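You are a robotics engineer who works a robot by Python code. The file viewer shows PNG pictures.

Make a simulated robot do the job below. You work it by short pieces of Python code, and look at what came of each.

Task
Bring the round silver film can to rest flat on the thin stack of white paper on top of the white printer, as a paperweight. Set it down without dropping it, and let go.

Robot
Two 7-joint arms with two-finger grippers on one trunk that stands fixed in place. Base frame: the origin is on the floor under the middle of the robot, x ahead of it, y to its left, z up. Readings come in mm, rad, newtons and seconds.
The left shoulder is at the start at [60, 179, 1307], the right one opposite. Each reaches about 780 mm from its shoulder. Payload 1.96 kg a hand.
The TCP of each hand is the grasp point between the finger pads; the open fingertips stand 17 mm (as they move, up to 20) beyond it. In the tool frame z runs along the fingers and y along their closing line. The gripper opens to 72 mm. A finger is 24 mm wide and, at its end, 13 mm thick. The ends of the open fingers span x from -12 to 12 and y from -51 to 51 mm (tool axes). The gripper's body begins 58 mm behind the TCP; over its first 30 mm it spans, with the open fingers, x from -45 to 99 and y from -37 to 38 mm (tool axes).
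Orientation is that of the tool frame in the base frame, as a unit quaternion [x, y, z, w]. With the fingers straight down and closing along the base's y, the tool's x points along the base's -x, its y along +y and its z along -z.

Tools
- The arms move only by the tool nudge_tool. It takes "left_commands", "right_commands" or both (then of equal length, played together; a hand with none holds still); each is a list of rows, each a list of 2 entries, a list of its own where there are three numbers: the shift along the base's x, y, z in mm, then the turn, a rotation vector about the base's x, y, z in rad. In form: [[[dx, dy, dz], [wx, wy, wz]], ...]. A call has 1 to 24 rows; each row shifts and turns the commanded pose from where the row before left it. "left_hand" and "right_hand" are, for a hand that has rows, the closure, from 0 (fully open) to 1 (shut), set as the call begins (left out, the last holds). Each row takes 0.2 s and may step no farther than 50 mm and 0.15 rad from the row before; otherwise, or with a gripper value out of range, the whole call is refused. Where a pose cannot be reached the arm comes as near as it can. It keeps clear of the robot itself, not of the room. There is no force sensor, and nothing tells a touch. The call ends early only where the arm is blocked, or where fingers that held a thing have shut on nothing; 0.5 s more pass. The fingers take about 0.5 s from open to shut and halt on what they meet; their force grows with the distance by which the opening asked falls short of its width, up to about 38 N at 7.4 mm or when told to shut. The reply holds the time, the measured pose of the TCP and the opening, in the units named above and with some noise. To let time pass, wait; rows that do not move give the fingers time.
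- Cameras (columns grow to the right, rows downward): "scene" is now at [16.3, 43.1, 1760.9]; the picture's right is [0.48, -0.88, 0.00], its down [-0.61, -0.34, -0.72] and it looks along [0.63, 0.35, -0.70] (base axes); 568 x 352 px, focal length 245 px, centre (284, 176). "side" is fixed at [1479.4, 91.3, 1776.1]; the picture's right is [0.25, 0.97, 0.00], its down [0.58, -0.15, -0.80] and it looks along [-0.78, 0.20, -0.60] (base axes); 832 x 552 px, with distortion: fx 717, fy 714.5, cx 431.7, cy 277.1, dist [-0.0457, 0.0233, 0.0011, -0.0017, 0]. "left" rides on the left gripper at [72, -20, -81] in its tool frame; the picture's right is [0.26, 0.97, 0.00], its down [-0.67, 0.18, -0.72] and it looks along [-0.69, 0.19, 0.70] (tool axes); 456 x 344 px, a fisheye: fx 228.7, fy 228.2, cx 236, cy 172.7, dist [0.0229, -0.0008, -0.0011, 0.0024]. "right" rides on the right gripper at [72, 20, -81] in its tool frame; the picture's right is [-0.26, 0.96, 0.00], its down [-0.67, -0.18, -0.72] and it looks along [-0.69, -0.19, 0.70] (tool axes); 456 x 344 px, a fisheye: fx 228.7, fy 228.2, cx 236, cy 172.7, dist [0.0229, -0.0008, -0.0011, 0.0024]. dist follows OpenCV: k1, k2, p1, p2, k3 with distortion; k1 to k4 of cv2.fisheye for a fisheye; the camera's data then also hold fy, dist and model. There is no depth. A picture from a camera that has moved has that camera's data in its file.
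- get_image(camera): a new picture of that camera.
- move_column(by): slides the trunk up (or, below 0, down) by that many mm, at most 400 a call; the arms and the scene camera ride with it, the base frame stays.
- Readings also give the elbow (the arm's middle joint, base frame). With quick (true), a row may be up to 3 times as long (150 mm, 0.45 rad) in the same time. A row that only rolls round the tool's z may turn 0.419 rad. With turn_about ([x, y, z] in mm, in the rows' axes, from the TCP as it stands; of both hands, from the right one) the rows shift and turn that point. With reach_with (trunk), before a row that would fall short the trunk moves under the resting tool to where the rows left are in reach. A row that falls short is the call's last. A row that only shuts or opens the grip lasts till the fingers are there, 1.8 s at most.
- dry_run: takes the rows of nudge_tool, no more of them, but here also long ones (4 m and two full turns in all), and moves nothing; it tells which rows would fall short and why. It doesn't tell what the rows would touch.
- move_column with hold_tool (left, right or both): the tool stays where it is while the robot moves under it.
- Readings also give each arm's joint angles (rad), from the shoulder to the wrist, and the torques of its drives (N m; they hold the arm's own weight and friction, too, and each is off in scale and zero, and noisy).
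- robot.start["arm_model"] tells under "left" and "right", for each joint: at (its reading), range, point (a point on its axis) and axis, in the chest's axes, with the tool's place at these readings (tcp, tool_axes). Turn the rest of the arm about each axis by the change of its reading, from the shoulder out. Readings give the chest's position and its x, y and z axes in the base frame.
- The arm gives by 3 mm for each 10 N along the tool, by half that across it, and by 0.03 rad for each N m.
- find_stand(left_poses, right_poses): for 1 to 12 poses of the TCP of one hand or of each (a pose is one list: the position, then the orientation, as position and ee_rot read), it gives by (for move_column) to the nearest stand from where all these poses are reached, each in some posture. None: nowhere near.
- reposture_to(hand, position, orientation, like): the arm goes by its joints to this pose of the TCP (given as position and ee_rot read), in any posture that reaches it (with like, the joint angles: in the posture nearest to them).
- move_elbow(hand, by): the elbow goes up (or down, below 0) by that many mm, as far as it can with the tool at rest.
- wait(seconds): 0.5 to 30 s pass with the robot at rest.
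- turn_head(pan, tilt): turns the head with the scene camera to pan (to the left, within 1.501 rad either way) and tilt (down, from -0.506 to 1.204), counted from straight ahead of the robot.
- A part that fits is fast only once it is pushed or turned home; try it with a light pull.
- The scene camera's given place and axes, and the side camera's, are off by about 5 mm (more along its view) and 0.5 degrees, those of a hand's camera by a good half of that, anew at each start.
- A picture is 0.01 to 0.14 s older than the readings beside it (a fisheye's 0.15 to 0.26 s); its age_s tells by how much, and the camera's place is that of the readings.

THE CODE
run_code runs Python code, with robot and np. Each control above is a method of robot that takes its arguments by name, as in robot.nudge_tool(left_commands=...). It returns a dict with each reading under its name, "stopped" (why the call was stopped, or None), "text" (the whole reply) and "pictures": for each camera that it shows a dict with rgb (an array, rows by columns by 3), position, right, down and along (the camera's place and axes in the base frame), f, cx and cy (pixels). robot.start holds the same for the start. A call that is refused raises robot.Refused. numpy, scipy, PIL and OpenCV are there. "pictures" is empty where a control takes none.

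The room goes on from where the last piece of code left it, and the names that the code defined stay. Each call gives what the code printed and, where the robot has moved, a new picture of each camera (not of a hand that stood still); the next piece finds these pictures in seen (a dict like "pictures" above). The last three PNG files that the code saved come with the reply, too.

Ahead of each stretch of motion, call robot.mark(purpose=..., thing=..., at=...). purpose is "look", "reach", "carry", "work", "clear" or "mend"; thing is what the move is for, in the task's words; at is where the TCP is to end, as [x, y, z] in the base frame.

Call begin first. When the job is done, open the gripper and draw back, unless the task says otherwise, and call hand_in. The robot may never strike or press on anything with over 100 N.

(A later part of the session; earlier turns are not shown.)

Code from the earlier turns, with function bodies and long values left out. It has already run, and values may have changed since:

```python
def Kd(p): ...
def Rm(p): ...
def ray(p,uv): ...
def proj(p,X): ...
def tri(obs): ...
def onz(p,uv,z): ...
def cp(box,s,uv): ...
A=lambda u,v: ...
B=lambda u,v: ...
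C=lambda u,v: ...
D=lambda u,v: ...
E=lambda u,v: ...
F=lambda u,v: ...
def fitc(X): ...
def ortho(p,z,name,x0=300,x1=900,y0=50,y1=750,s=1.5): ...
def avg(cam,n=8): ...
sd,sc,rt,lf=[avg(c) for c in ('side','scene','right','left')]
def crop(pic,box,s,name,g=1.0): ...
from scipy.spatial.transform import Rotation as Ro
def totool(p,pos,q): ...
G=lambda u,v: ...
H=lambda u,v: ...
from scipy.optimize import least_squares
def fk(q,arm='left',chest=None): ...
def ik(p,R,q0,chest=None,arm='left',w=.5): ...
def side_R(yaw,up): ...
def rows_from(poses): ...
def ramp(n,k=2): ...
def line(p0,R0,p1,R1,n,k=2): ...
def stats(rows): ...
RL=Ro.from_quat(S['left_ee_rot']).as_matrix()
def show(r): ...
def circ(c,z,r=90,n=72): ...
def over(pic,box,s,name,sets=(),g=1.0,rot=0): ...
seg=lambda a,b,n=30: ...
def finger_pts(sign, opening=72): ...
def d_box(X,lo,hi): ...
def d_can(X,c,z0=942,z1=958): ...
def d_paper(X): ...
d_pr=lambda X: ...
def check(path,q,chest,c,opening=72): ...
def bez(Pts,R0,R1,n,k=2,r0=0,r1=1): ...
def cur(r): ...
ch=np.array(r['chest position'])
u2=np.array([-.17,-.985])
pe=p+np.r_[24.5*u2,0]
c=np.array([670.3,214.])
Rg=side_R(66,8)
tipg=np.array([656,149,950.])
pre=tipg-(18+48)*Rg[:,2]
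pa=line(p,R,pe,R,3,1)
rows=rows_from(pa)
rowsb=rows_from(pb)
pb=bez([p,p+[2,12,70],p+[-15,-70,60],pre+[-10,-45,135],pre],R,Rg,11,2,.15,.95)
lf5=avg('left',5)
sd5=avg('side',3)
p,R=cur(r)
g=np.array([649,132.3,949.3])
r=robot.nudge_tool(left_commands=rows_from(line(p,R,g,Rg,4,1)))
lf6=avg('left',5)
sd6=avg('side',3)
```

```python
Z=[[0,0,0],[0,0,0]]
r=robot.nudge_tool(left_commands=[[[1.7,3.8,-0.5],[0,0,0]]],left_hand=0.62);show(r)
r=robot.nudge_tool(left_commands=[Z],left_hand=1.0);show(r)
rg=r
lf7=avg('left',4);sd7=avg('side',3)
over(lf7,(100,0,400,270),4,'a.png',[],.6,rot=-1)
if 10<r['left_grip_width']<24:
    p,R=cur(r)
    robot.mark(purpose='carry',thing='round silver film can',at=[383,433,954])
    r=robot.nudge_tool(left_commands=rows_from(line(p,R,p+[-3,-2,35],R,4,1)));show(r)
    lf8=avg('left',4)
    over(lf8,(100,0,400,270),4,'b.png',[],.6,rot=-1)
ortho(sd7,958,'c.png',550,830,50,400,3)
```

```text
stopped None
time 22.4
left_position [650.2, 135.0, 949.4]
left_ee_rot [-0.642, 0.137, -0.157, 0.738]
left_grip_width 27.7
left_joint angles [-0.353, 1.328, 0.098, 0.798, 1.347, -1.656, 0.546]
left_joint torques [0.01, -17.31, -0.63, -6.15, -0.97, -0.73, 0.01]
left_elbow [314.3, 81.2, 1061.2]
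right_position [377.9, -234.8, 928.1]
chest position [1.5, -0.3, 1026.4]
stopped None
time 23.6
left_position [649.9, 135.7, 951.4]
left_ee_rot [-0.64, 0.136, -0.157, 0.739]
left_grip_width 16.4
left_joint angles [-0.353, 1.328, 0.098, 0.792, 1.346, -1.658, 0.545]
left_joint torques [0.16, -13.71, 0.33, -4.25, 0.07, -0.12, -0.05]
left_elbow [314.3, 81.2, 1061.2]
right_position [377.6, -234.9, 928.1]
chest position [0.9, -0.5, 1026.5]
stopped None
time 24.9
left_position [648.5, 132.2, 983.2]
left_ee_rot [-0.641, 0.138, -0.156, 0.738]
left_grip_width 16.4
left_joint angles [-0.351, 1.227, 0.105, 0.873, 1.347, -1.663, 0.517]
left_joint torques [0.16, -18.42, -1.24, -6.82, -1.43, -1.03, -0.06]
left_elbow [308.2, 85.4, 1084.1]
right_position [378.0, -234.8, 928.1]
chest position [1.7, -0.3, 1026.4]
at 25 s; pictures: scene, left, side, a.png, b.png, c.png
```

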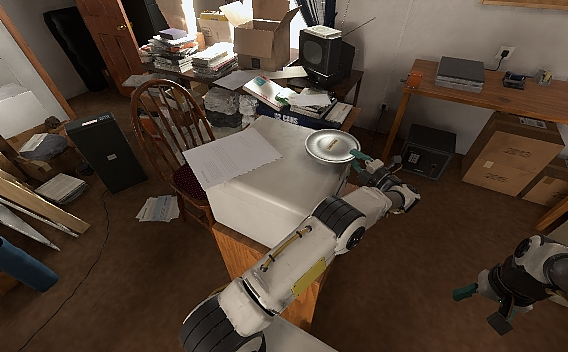

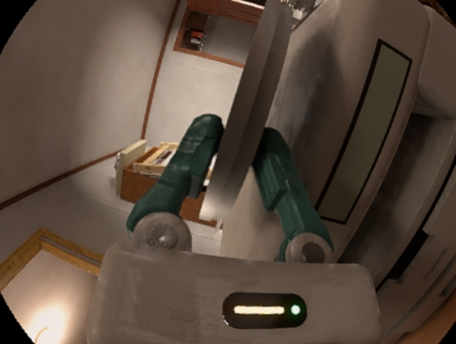

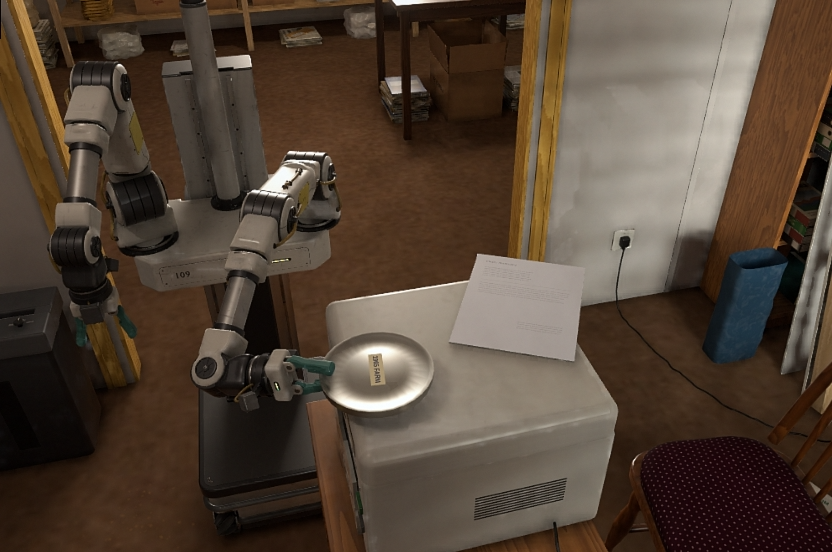

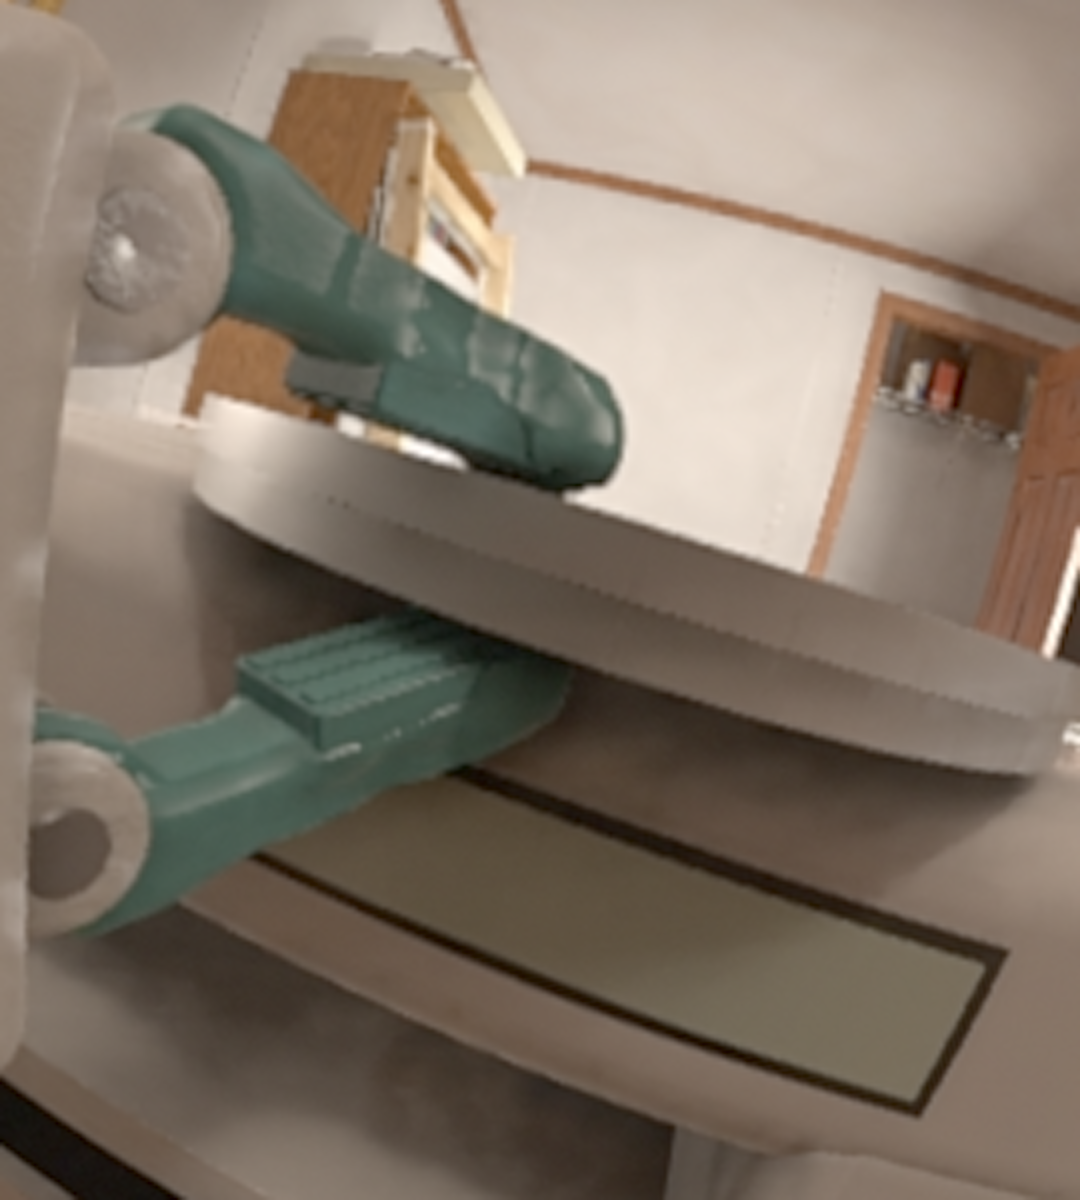

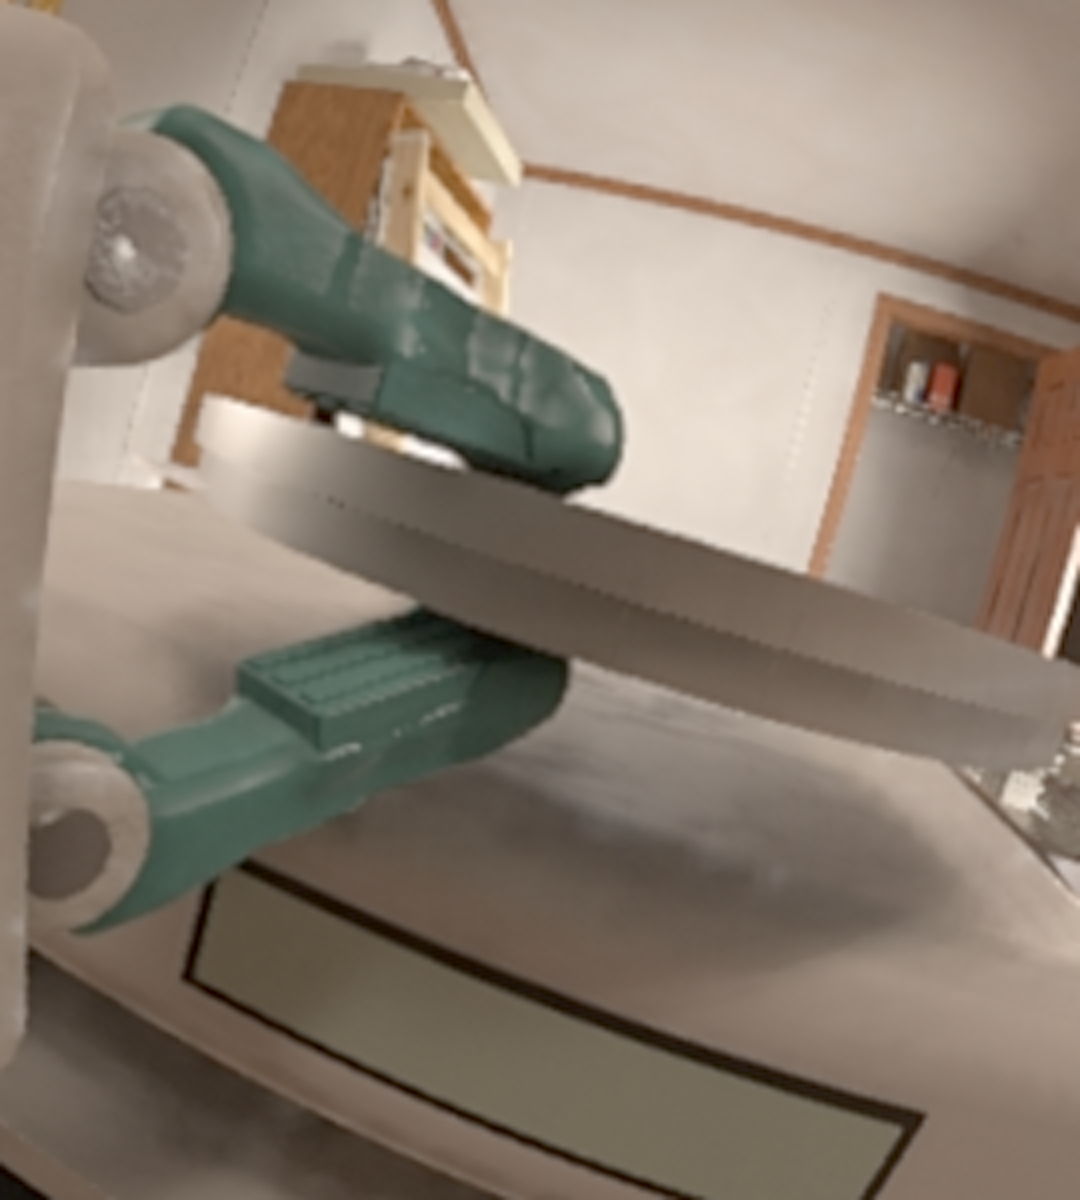

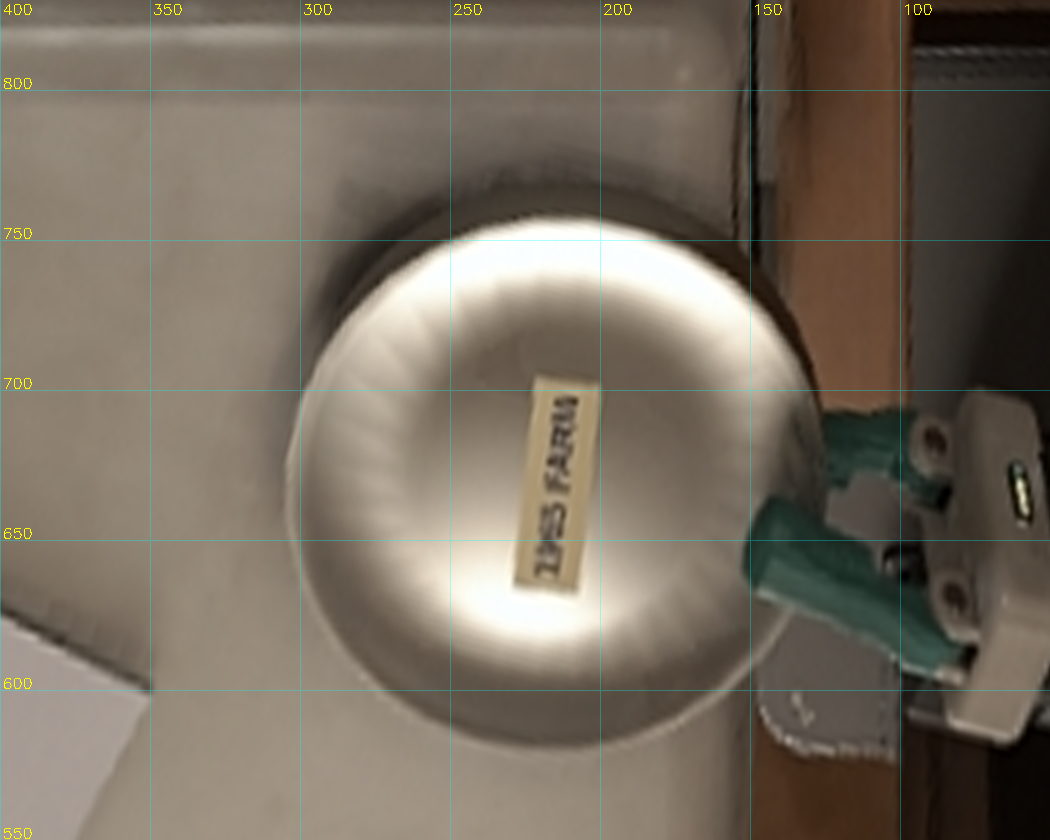

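```python
d_pr=lambda X:d_box(X,(396,159,645),(807,585,944))
p,R=cur(r)
Rp=side_R(20,7.3)
above=np.array([367,435,977.])
pb=bez([p,p+[-25,10,115],above+[10,-25,125],above],R,Rp,15,3,.1,.9)
qq=check(pb,np.array(r['left_joint angles']),ch,np.array([0,0]),17)
check([(np.array([369,436,955.]),Rp)],qq,ch,np.array([0,0]),17)
rows=rows_from(pb);print(stats(rows))
print(robot.dry_run(left_commands=rows+[[[2,1,-22],[0,0,0]],[[-36,-13,0],[0,0,0]]])['text'])
```

```text
[648. 132. 983.] [-0.35  1.24  0.1   0.85  1.35 -1.66  0.51] 0.0 fing pr/can/pap 23 537 214 body 56 423 253 fore 115
[646. 134. 993.] [-0.35  1.2   0.11  0.9   1.35 -1.66  0.51] 0.0 fing pr/can/pap 31 535 213 body 55 420 251 fore 121
[ 638.  140. 1010.] [-0.33  1.11  0.11  1.01  1.35 -1.66  0.54] 0.0 fing pr/can/pap 46 529 208 body 52 412 246 fore 128
[ 621.  155. 1030.] [-0.31  0.96  0.11  1.23  1.34 -1.64  0.6 ] 0.0 fing pr/can/pap 60 517 197 body 51 390 233 fore 128
[ 596.  180. 1048.] [-0.26  0.75  0.11  1.53  1.29 -1.57  0.72] 0.0 fing pr/can/pap 69 497 179 body 59 351 213 fore 110
[ 569.  207. 1060.] [-0.22  0.58  0.09  1.79  1.21 -1.49  0.83] 0.0 fing pr/can/pap 80 479 162 body 65 315 198 fore 88
[ 542.  236. 1067.] [-0.17  0.43  0.07  2.01  1.1  -1.4   0.93] 0.0 fing pr/can/pap 87 464 150 body 58 285 184 fore 68
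[ 514.  265. 1070.] [-0.11  0.3   0.03  2.21  0.95 -1.33  1.05] 0.0 fing pr/can/pap 90 451 142 body 56 264 170 fore 55
[ 487.  294. 1070.] [-0.04  0.19 -0.03  2.37  0.76 -1.26  1.18] 0.0 fing pr/can/pap 89 442 133 body 60 252 153 fore 63
[ 460.  324. 1066.] [ 0.05  0.1  -0.11  2.5   0.5  -1.22  1.33] 0.0 fing pr/can/pap 86 436 122 body 66 248 135 fore 80
[ 434.  353. 1058.] [ 0.19  0.09 -0.17  2.57  0.2  -1.22  1.49] 6.7 fing pr/can/pap 78 431 109 body 61 240 115 fore 96
[ 409.  382. 1045.] [ 0.39  0.15 -0.21  2.57 -0.15 -1.28  1.66] 16.0 fing pr/can/pap 69 428 91 body 55 239 92 fore 110
[ 387.  408. 1025.] [ 0.56  0.24 -0.27  2.57 -0.45 -1.42  1.77] 9.5 fing pr/can/pap 58 430 68 body 43 247 65 fore 136
[ 374.  425. 1004.] [ 0.62  0.33 -0.31  2.57 -0.54 -1.52  1.79] 0.1 fing pr/can/pap 41 432 45 body 41 254 48 fore 151
[368. 433. 987.] [ 0.65  0.42 -0.31  2.54 -0.55 -1.6   1.79] 0.0 fing pr/can/pap 26 432 27 body 43 258 44 fore 154
[367. 435. 977.] [ 0.66  0.47 -0.31  2.52 -0.55 -1.63  1.78] 0.0 fing pr/can/pap 19 432 19 body 45 260 45 fore 154
[369. 436. 955.] [ 0.67  0.58 -0.29  2.49 -0.53 -1.7   1.76] 0.0 fing pr/can/pap 6 433 9 body 43 262 46 fore 151
(np.float64(40.07163071637222), np.float64(0.0835371872928988), np.float64(480.2864569959231), np.float64(0.8019569980118274))
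left hand would fall short: row 10, 11, 12, 13, 17 (row 10: joint 4 at its end (1 is at the shoulder); short by 17.0 mm and 0.035 rad; the last pose is in reach with the trunk moved by 50.0 mm; with reach_with the robot looks for a place from which the rows are in reach)
at 25 s; pictures: scene, side
```

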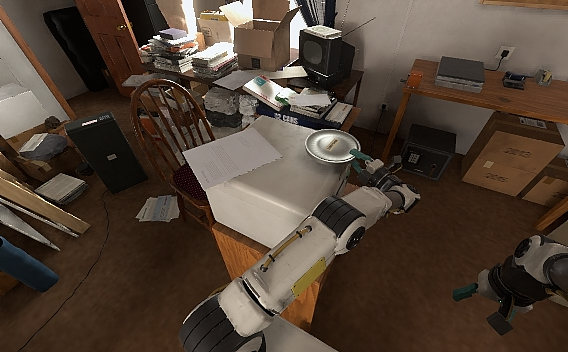

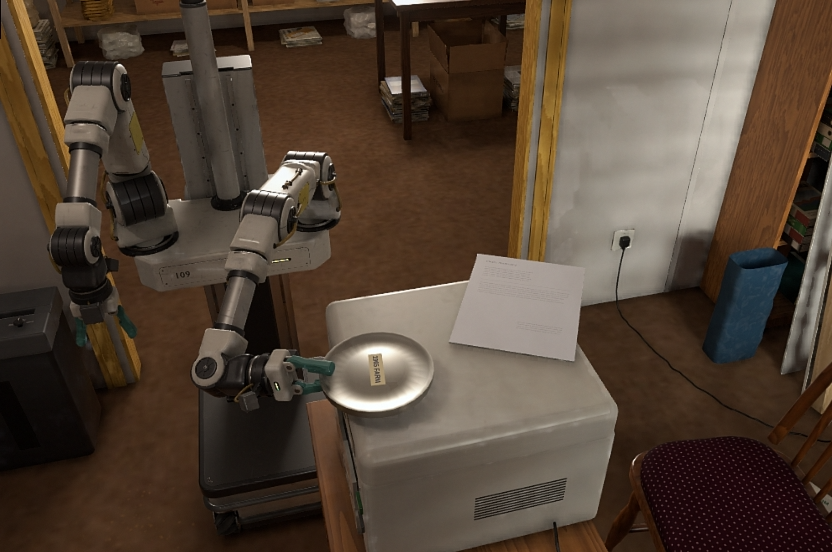

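```python
up=120;ch2=ch+[0,0,up];p1=p+[0,0,up]
pb=bez([p1,p1+[-90,120,0],above+[5,0,150],above],R,Rp,15,3,0,.75)
qq=check(pb,np.array(r['left_joint angles']),ch2,np.array([0,0]),17)
Rq=side_R(15,-10)
check([(np.array([369,436,955.]),Rp),(np.array([333,423,955.]),Rp),(np.array([335,420,1004.]),Rq),(np.array([425,470,1004.]),Rq)],qq,ch2,np.array([443,478]),72)
rows=rows_from(pb);print(stats(rows))
print(robot.dry_run(left_commands=rows+[[[2,1,-22],[0,0,0]],[[-36,-13,0],[0,0,0]]])['text'])
```

```text
[ 648.  132. 1103.] [-0.35  1.24  0.1   0.85  1.35 -1.66  0.51] 0.0 fing pr/can/pap 137 551 256 body 127 435 276 fore 187
[ 643.  140. 1103.] [-0.33  1.17  0.1   0.98  1.34 -1.64  0.57] 0.0 fing pr/can/pap 134 546 248 body 123 424 268 fore 180
[ 630.  156. 1103.] [-0.31  1.07  0.1   1.19  1.31 -1.61  0.68] 0.0 fing pr/can/pap 129 535 234 body 117 403 252 fore 165
[ 612.  179. 1104.] [-0.27  0.94  0.09  1.44  1.26 -1.56  0.81] 0.0 fing pr/can/pap 125 521 214 body 113 373 231 fore 143
[ 586.  209. 1104.] [-0.22  0.8   0.07  1.71  1.16 -1.5   0.97] 0.0 fing pr/can/pap 124 504 191 body 106 338 208 fore 118
[ 560.  238. 1105.] [-0.17  0.69  0.03  1.94  1.03 -1.45  1.11] 0.0 fing pr/can/pap 124 489 174 body 94 310 192 fore 98
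[ 533.  268. 1104.] [-0.12  0.6  -0.01  2.13  0.86 -1.42  1.26] 0.0 fing pr/can/pap 124 476 163 body 86 290 177 fore 86
[ 506.  297. 1101.] [-0.05  0.53 -0.07  2.29  0.66 -1.42  1.4 ] 0.0 fing pr/can/pap 121 467 155 body 90 277 161 fore 88
[ 479.  325. 1097.] [ 0.03  0.5  -0.15  2.41  0.42 -1.45  1.54] 0.0 fing pr/can/pap 117 459 145 body 91 269 145 fore 98
[ 452.  353. 1090.] [ 0.12  0.51 -0.25  2.48  0.16 -1.52  1.67] 0.0 fing pr/can/pap 110 451 134 body 93 261 128 fore 113
[ 426.  380. 1078.] [ 0.22  0.57 -0.36  2.5  -0.1  -1.63  1.77] 0.0 fing pr/can/pap 99 445 119 body 86 259 108 fore 130
[ 401.  404. 1060.] [ 0.31  0.68 -0.43  2.48 -0.26 -1.75  1.84] 0.0 fing pr/can/pap 87 441 99 body 72 262 86 fore 144
[ 380.  424. 1033.] [ 0.39  0.83 -0.45  2.43 -0.3  -1.86  1.87] 0.0 fing pr/can/pap 67 438 70 body 54 260 60 fore 152
[ 371.  432. 1006.] [ 0.44  0.95 -0.43  2.37 -0.3  -1.93  1.87] 0.0 fing pr/can/pap 44 436 44 body 44 260 45 fore 152
[368. 435. 987.] [ 0.47  1.04 -0.41  2.32 -0.29 -1.97  1.86] 0.0 fing pr/can/pap 27 433 27 body 44 260 44 fore 147
[367. 435. 977.] [ 0.48  1.07 -0.4   2.29 -0.28 -1.98  1.85] 0.0 fing pr/can/pap 19 432 19 body 45 260 45 fore 144
[369. 436. 955.] [ 0.5   1.16 -0.37  2.23 -0.26 -2.    1.84] 0.0 fing pr/can/pap 5 18 26 body 43 52 46 fore 133
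[333. 423. 955.] [ 0.85  1.11 -0.17  2.32 -0.6  -2.01  1.54] 0.0 fing pr/can/pap 41 27 45 body 79 90 84 fore 175
[ 335.  420. 1004.] [ 0.74  0.65 -0.33  2.53 -0.77 -1.54  1.71] 0.0 fing pr/can/pap 53 23 49 body 102 95 90 fore 207
[ 425.  470. 1004.] [ 0.68  0.72 -0.25  2.2  -0.65 -1.3   1.85] 0.0 fing pr/can/pap 8 -6 6 body 33 19 31 fore 126
(np.float64(39.53879325906361), np.float64(0.08910633311242541), np.float64(473.9563315145225), np.float64(0.8019569980118271))
every row is in reach
at 25 s; pictures: scene, side
```

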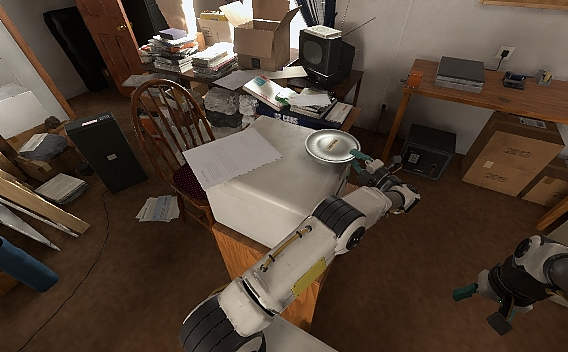

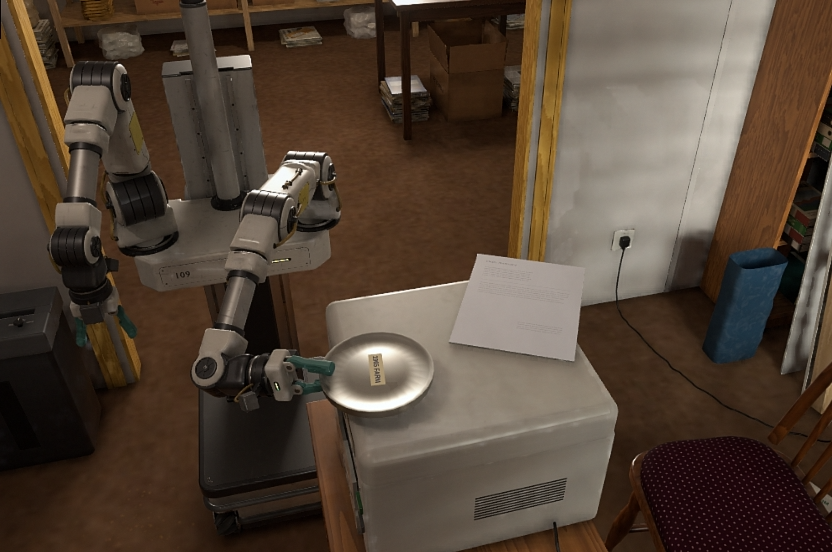

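```python
up=80;ch2=ch+[0,0,up];p1=p+[0,0,up]
Rp=side_R(18,7.3)
pb=bez([p1,p1+[-85,140,5],above+[10,5,135],above],R,Rp,15,3,0,.7)
qq=check(pb,np.array(r['left_joint angles']),ch2,np.array([0,0]),17)
Rq=side_R(10,-8)
check([(np.array([369,436,955.]),Rp),(np.array([333,423,960.]),Rp),(np.array([335,420,1004.]),Rq),(np.array([425,470,1004.]),Rq)],qq,ch2,np.array([443,478]),72)
rows=rows_from(pb);print(stats(rows))
print(robot.dry_run(left_commands=rows+[[[2,1,-22],[0,0,0]],[[-36,-13,0],[0,0,0]]]+rows_from(line([333,423,955],Rp,[335,420,1004],Rq,3,0)))['text'])
```

```text
[ 648.  132. 1063.] [-0.35  1.24  0.1   0.85  1.35 -1.66  0.51] 0.0 fing pr/can/pap 99 544 236 body 93 428 263 fore 163
[ 643.  140. 1064.] [-0.33  1.17  0.1   0.98  1.34 -1.64  0.57] 0.0 fing pr/can/pap 96 539 228 body 87 417 254 fore 158
[ 633.  157. 1064.] [-0.3   1.07  0.1   1.19  1.31 -1.6   0.68] 0.0 fing pr/can/pap 92 531 212 body 80 396 236 fore 141
[ 616.  180. 1066.] [-0.26  0.93  0.09  1.44  1.24 -1.54  0.81] 0.0 fing pr/can/pap 87 519 190 body 76 367 212 fore 116
[ 593.  211. 1069.] [-0.21  0.79  0.06  1.71  1.13 -1.47  0.97] 0.0 fing pr/can/pap 88 504 165 body 71 333 186 fore 87
[ 569.  241. 1071.] [-0.16  0.67  0.03  1.93  0.98 -1.41  1.11] 0.0 fing pr/can/pap 91 491 145 body 60 306 167 fore 64
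[ 543.  270. 1073.] [-0.1   0.57 -0.02  2.12  0.79 -1.38  1.26] 0.0 fing pr/can/pap 93 480 134 body 55 290 151 fore 54
[ 517.  299. 1074.] [-0.03  0.5  -0.08  2.28  0.57 -1.37  1.41] 0.0 fing pr/can/pap 94 471 127 body 62 282 135 fore 60
[ 491.  327. 1073.] [ 0.06  0.45 -0.16  2.39  0.31 -1.39  1.55] 0.0 fing pr/can/pap 93 463 121 body 67 274 121 fore 75
[ 464.  354. 1071.] [ 0.16  0.43 -0.26  2.47  0.02 -1.44  1.67] 0.0 fing pr/can/pap 91 456 114 body 74 267 106 fore 96
[ 436.  380. 1064.] [ 0.26  0.46 -0.36  2.49 -0.25 -1.53  1.78] 0.0 fing pr/can/pap 84 451 104 body 72 269 91 fore 118
[ 409.  405. 1052.] [ 0.34  0.53 -0.42  2.49 -0.36 -1.63  1.83] 0.0 fing pr/can/pap 77 446 90 body 63 268 75 fore 135
[ 385.  425. 1030.] [ 0.42  0.65 -0.46  2.47 -0.43 -1.75  1.85] 0.0 fing pr/can/pap 62 442 66 body 51 267 54 fore 148
[ 372.  433. 1005.] [ 0.48  0.77 -0.45  2.43 -0.44 -1.84  1.85] 0.0 fing pr/can/pap 43 438 43 body 46 265 41 fore 154
[368. 435. 987.] [ 0.5   0.85 -0.43  2.39 -0.43 -1.89  1.84] 0.0 fing pr/can/pap 26 435 26 body 47 265 41 fore 153
[367. 435. 977.] [ 0.51  0.9  -0.42  2.38 -0.42 -1.91  1.83] 0.0 fing pr/can/pap 18 433 19 body 49 264 43 fore 150
[369. 436. 955.] [ 0.53  0.98 -0.38  2.32 -0.4  -1.94  1.82] 0.0 fing pr/can/pap 5 18 26 body 47 51 44 fore 141
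[333. 423. 960.] [ 0.69  0.95 -0.32  2.42 -0.57 -2.01  1.69] 0.0 fing pr/can/pap 41 23 43 body 83 89 82 fore 175
[ 335.  420. 1004.] [ 0.57  0.54 -0.57  2.54 -0.89 -1.57  1.85] 0.0 fing pr/can/pap 52 21 48 body 110 91 84 fore 209
[ 425.  470. 1004.] [ 0.52  0.65 -0.46  2.2  -0.75 -1.36  2.  ] 0.0 fing pr/can/pap 8 -6 6 body 34 16 28 fore 127
(np.float64(38.62465484339541), np.float64(0.0996260804660115), np.float64(462.92232656859534), np.float64(0.8368590759144955))
every row is in reach
at 25 s; pictures: scene, side
```

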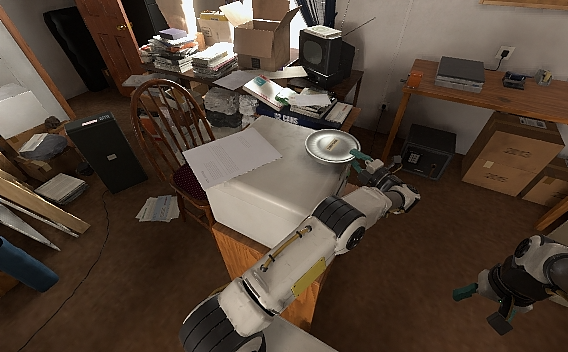

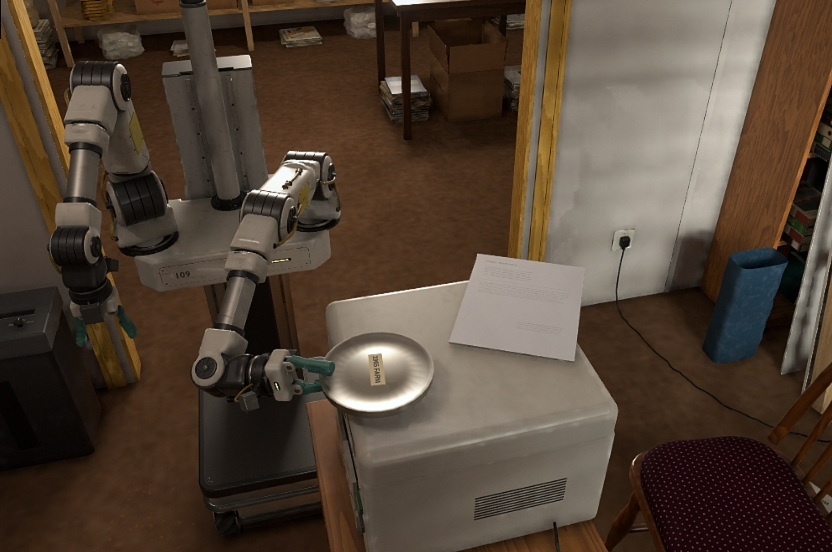

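```python
robot.mark(purpose='carry',thing='round silver film can',at=[369,436,955])
r=robot.move_column(by=80);show(r)
p,R=cur(r);ch=np.array(r['chest position'])
above=np.array([367,435,980.])
rows=rows_from(bez([p,p+[-85,140,5],above+[10,5,132],above],R,Rp,16,3,0,.7))
t=robot.dry_run(left_commands=rows)['text'];print(t)
if t.startswith('every') and r['left_grip_width']>12:
    r=robot.nudge_tool(left_commands=rows);show(r)
    lf9=avg('left',5);sd9=avg('side',3)
    over(lf9,(130,0,430,300),4,'a.png',[],.7,rot=-1)
    over(sd9,(380,190,620,390),4,'b.png',[],.8)
```

```text
stopped None
time 26.4
left_position [648.2, 132.2, 1061.4]
left_ee_rot [-0.641, 0.138, -0.156, 0.738]
left_grip_width 16.4
left_joint angles [-0.361, 1.229, 0.086, 0.869, 1.365, -1.656, 0.518]
left_joint torques [0.24, -18.84, -1.08, -6.32, -1.43, -0.95, 0.04]
left_elbow [310.4, 81.8, 1165.4]
right_position [379.0, -233.3, 1007.2]
chest position [2.7, -1.8, 1106.3]
every row is in reach
stopped None
time 30.9
left_position [366.8, 433.3, 983.2]
left_ee_rot [-0.537, 0.387, -0.439, 0.607]
left_grip_width 16.4
left_joint angles [0.457, 0.874, -0.454, 2.409, -0.387, -1.915, 1.859]
left_joint torques [0.14, -11.55, -2.06, -2.09, 0.33, -1.84, -0.03]
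left_elbow [260.7, 292.1, 1257.8]
right_position [378.1, -233.8, 1008.6]
chest position [1.4, 0.7, 1106.8]
at 31 s; pictures: scene, right, left, side, a.png, b.png
```

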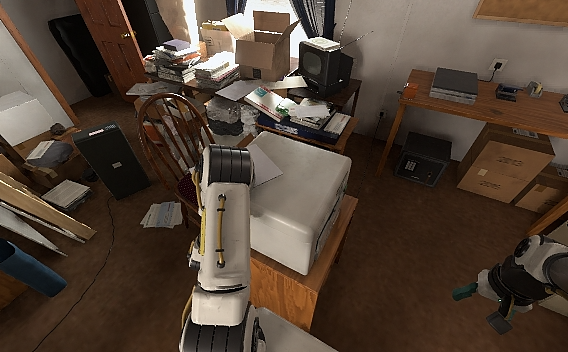

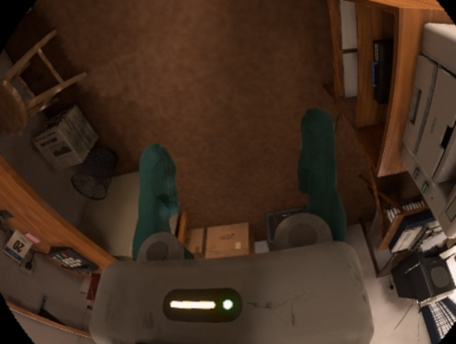

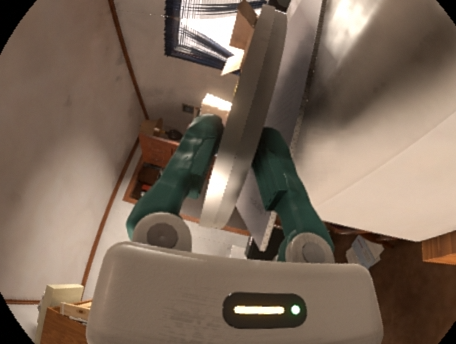

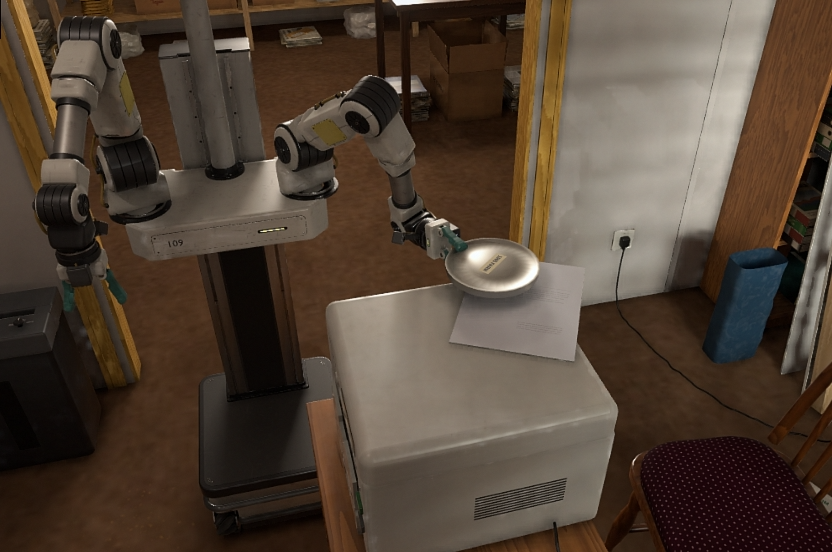

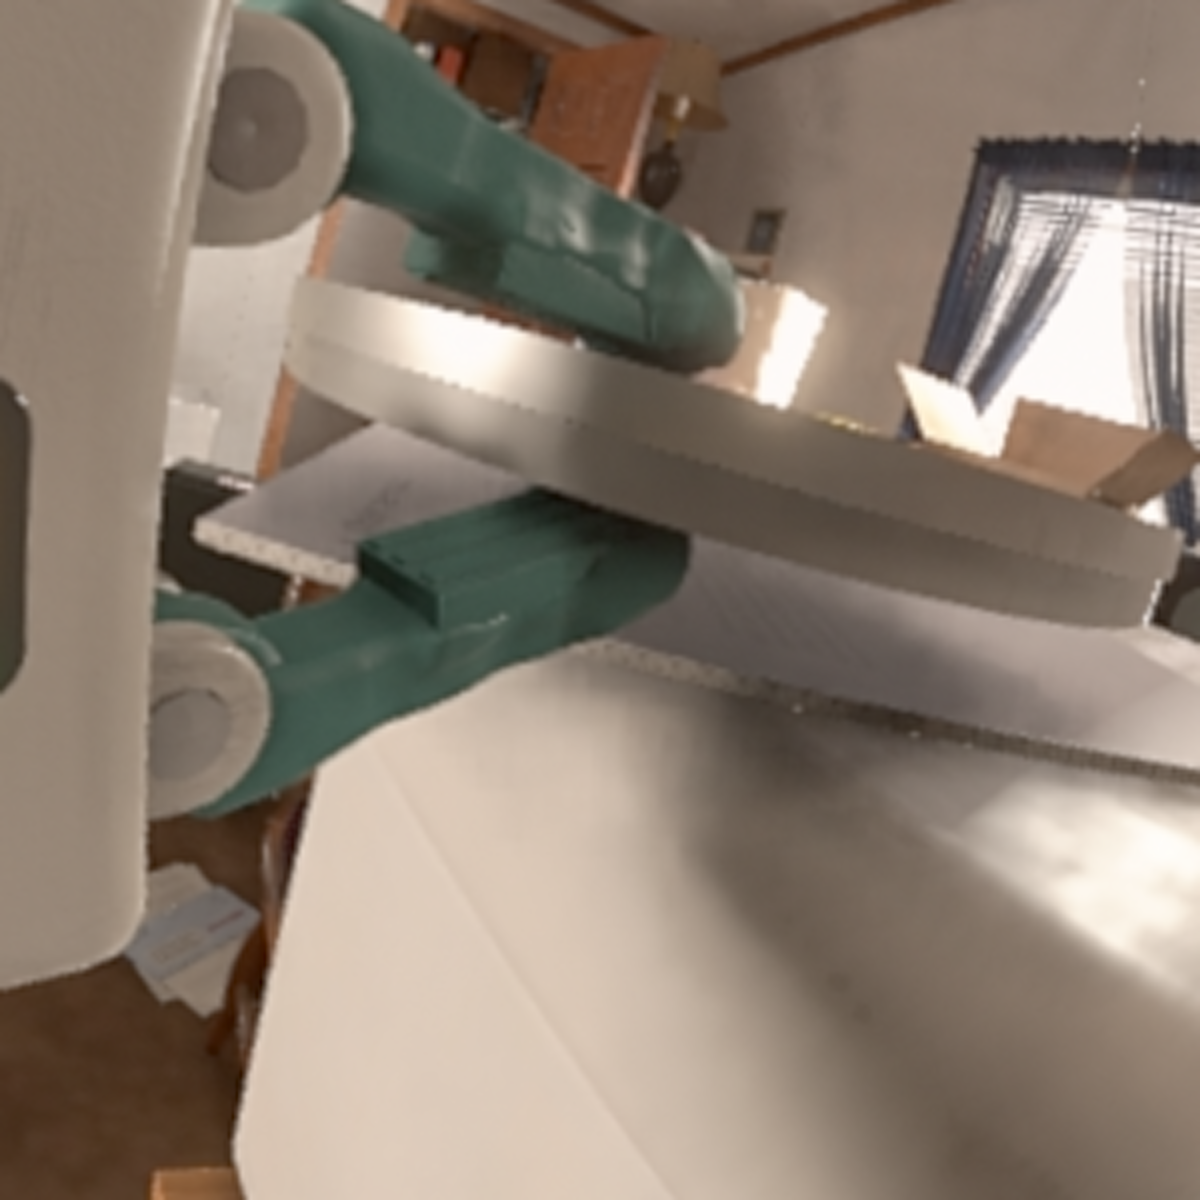

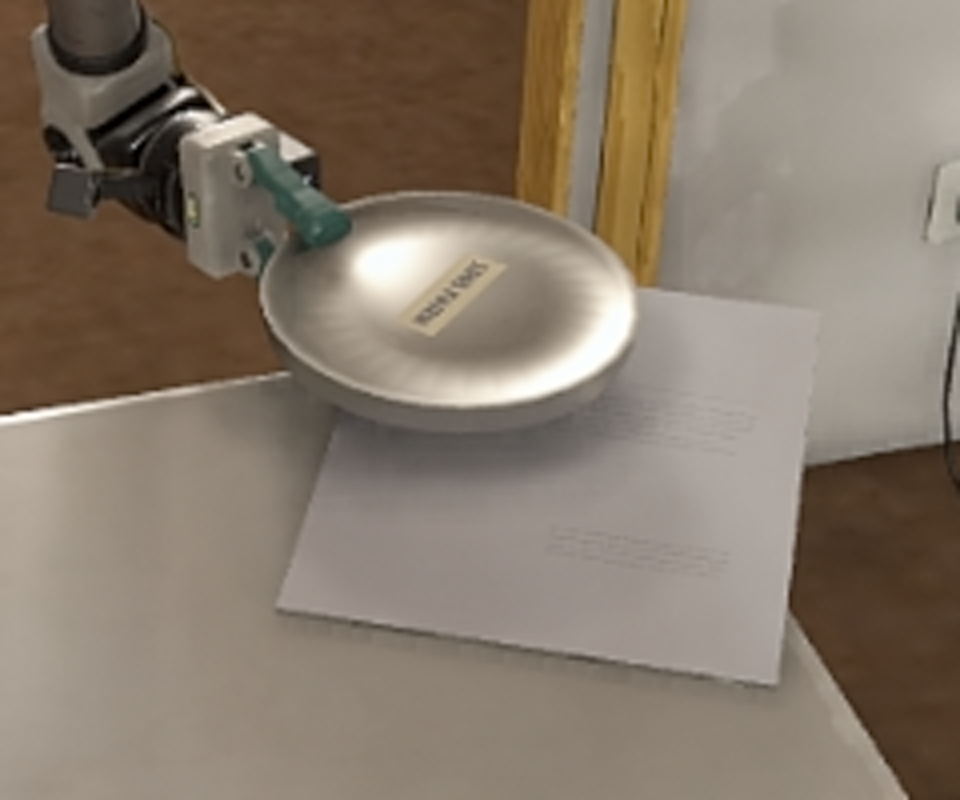

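```python
def unrot(box,s,uv):
    Hh=(box[3]-box[1])*s
    return cp(box,s,(uv[1],Hh-1-uv[0]))
b9=(130,0,430,300);U=lambda u,v:unrot(b9,4,(u,v))
p,R=cur(r)
def fixcam(pic,R):
    q=dict(pic);q['position']=pic['position']+R@np.array([0,2.5,0]);return q
l9=fixcam(lf9,R);l0=fixcam(lf,RL)
print(l9['position'])
print('paper c3 top',tri([(l9,U(197,521)),(l0,D(892,379))]),tri([(l9,U(197,521)),(l0,D(892,379)),(sd,A(532,72))]))
for z in(946,947,948):print(z,onz(l9,[U(197,521),U(340,560),U(615,640),U(900,712),U(1190,765)],z).round(1).tolist())
for z in(880,885,890):print('seam',z,onz(l9,[U(385,755),U(530,1000),U(675,1198)],z).round(1).tolist(),onz(l0,[D(620,397),D(800,437)],z).round(1).tolist())
print('foot',onz(l9,[U(237,1160),U(245,1198)],645))
# can pose from its outline
def fitcan(pic,top,bot,x0,extra=()):
    def model(x,dz,rr):
        Rc=Ro.from_rotvec([x[3],x[4],0]).as_matrix();return circ((0,0),dz,rr,1440)@Rc.T+x[:3]
    def f(x):
        o=[]
        for pc_,pts,dz,rr in[(pic,top,0,90),(pic,bot,-17,89.3)]+list(extra):
            uv=proj(pc_,model(x,dz,rr))
            for q in pts:
                d=uv-q;i=np.argmin((d**2).sum(1));t=uv[(i+1)%len(uv)]-uv[i-1];t/=np.linalg.norm(t);o.append(d[i,0]*t[1]-d[i,1]*t[0])
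        return np.array(o)
    s=least_squares(f,x0,x_scale=[1,1,1,.01,.01],diff_step=None);return s.x,s.fun
V=lambda u,v:cp((380,190),4,(u,v))
sdtop=[V(*q) for q in[(261,292),(285,345),(360,393),(460,408),(560,392),(620,350),(636,305),(610,248),(540,207),(440,191),(370,198)]]
bot=[U(*q) for q in[(300,378),(375,419),(530,484),(700,535),(900,590),(1020,617),(1110,628),(1143,622)]]
seam=[U(*q) for q in[(330,345),(440,380),(620,440),(800,492),(1000,553),(1120,580)]]
x,res=fitcan(l9,[],bot,np.array([441,472,991,0,0.]),[(sd9,sdtop,0,90),(l9,seam,-8,90)]);print(x,np.degrees(x[3:]),res)
Rc=Ro.from_rotvec([x[3],x[4],0]).as_matrix()
over(l9,b9,4,'a.png',[circ((0,0),0)@Rc.T+x[:3],circ((0,0),-17)@Rc.T+x[:3]],.7,rot=-1)
```

```text
[311.893 340.293 988.819]
paper c3 top (array([337.5, 486.7, 945.1]), [array([0.1, 0.3]), array([-0. ,  0.1])]) (array([337.6, 485.4, 944.4]), [array([1.6, 0. ]), array([-1.1, -0.2]), array([ 0.8, -0.7])])
946 [[337.2, 483.8, 946.0], [359.9, 475.4, 946.0], [400.4, 452.7, 946.0], [445.3, 426.9, 946.0], [512.9, 394.1, 946.0]]
947 [[336.6, 480.5, 947.0], [358.8, 472.2, 947.0], [398.3, 450.1, 947.0], [442.2, 424.8, 947.0], [508.2, 392.8, 947.0]]
948 [[336.0, 477.1, 948.0], [357.7, 469.1, 948.0], [396.2, 447.4, 948.0], [439.1, 422.8, 948.0], [503.5, 391.6, 948.0]]
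seam 880 [[402.2, 527.6, 880.0], [399.6, 440.3, 880.0], [400.1, 394.0, 880.0]] [[401.8, 397.9, 880.0], [402.1, 474.6, 880.0]]
seam 885 [[398.1, 519.0, 885.0], [395.5, 435.7, 885.0], [396.0, 391.5, 885.0]] [[399.1, 398.2, 885.0], [399.4, 473.7, 885.0]]
seam 890 [[393.9, 510.3, 890.0], [391.5, 431.1, 890.0], [391.9, 389.1, 890.0]] [[396.3, 398.5, 890.0], [396.7, 472.9, 890.0]]
foot [[406.638 573.364 645.   ]
 [405.3   553.638 645.   ]]
[438.186 482.115 989.085  -0.009  -0.006] [-0.54  -0.348] [-0.896 -1.264 -0.498 -1.805 -2.01  -1.872 -2.175 -1.471  0.665  0.606  0.885  0.008 -0.55  -1.765 -2.104 -0.722 -0.146 -0.15   0.007  1.688  0.77   1.507
  1.095  2.272  1.646]
at 31 s; pictures: a.png
```

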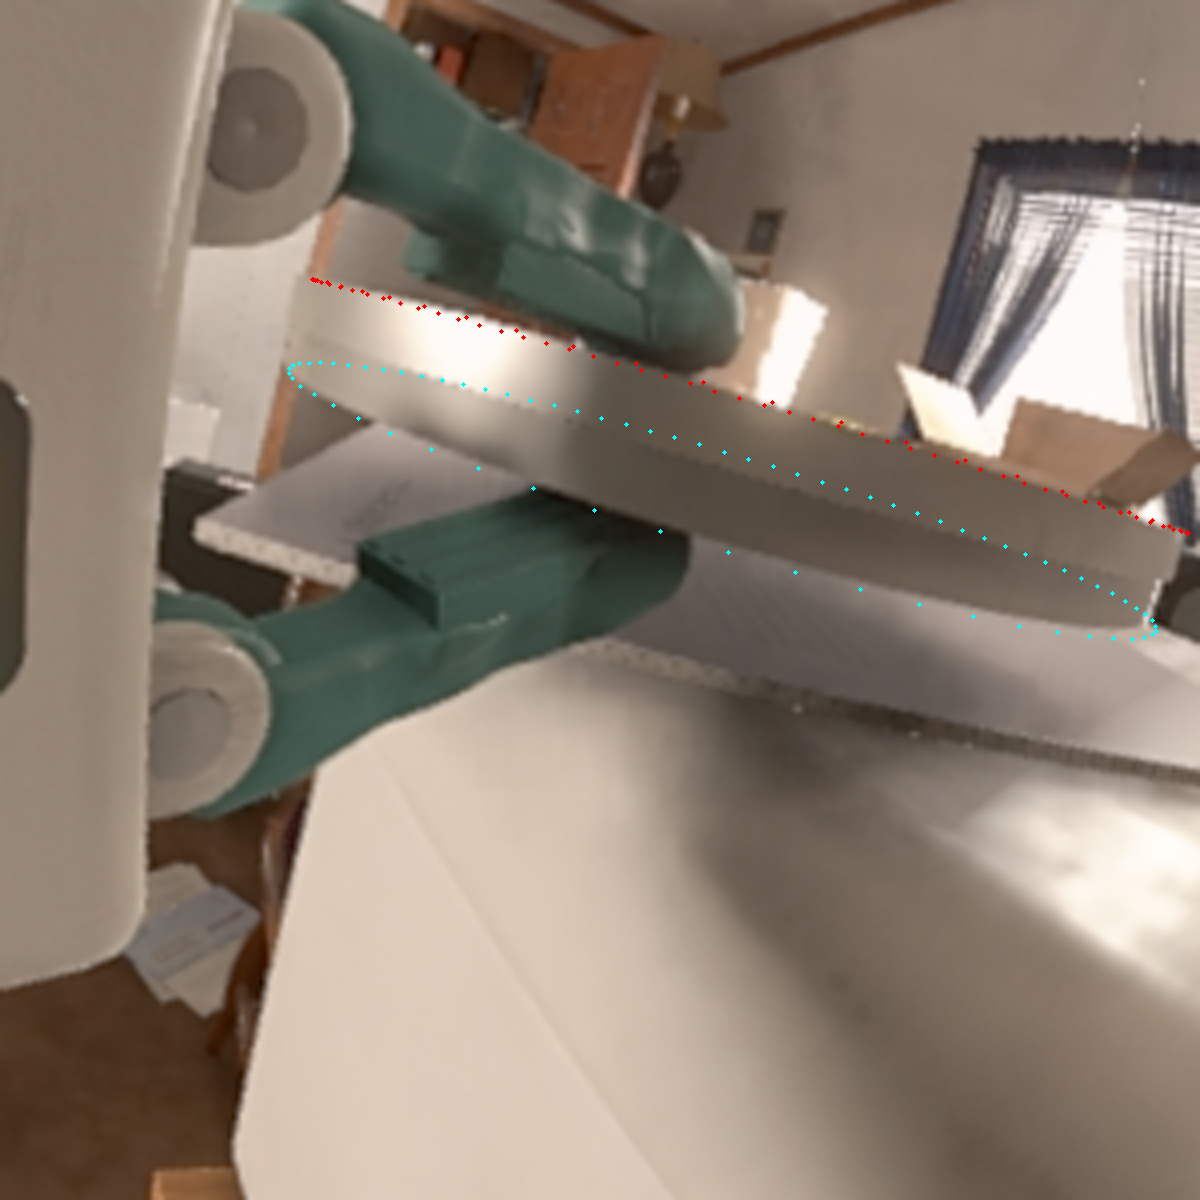

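```python
rows=[[[1,.5,-5],[0,0,0]],[[1.5,.8,-8],[0,0,0]],[[.5,.2,-6],[0,0,0]],[[0,0,-4],[0,0,0]],[[0,0,-2.3],[0,0,0]],[[0,0,-1.2],[0,0,0]]]
print(robot.dry_run(left_commands=rows)['text'])
r=robot.nudge_tool(left_commands=rows);show(r)
lf10=avg('left',4);sd10=avg('side',2)
over(lf10,(130,0,430,300),4,'a.png',[],.7,rot=-1)
over(sd10,(380,190,620,390),4,'b.png',[],.8)
```

```text
every row is in reach
stopped None
time 32.5
left_position [369.2, 436.8, 957.2]
left_ee_rot [-0.537, 0.387, -0.439, 0.608]
left_grip_width 16.4
left_joint angles [0.49, 0.981, -0.412, 2.337, -0.361, -1.95, 1.841]
left_joint torques [0.11, -11.75, -2.36, -1.99, 0.35, -1.86, -0.01]
left_elbow [268.4, 303.3, 1230.9]
right_position [378.0, -233.8, 1008.6]
chest position [1.4, 0.7, 1106.8]
at 33 s; pictures: scene, left, side, a.png, b.png
```

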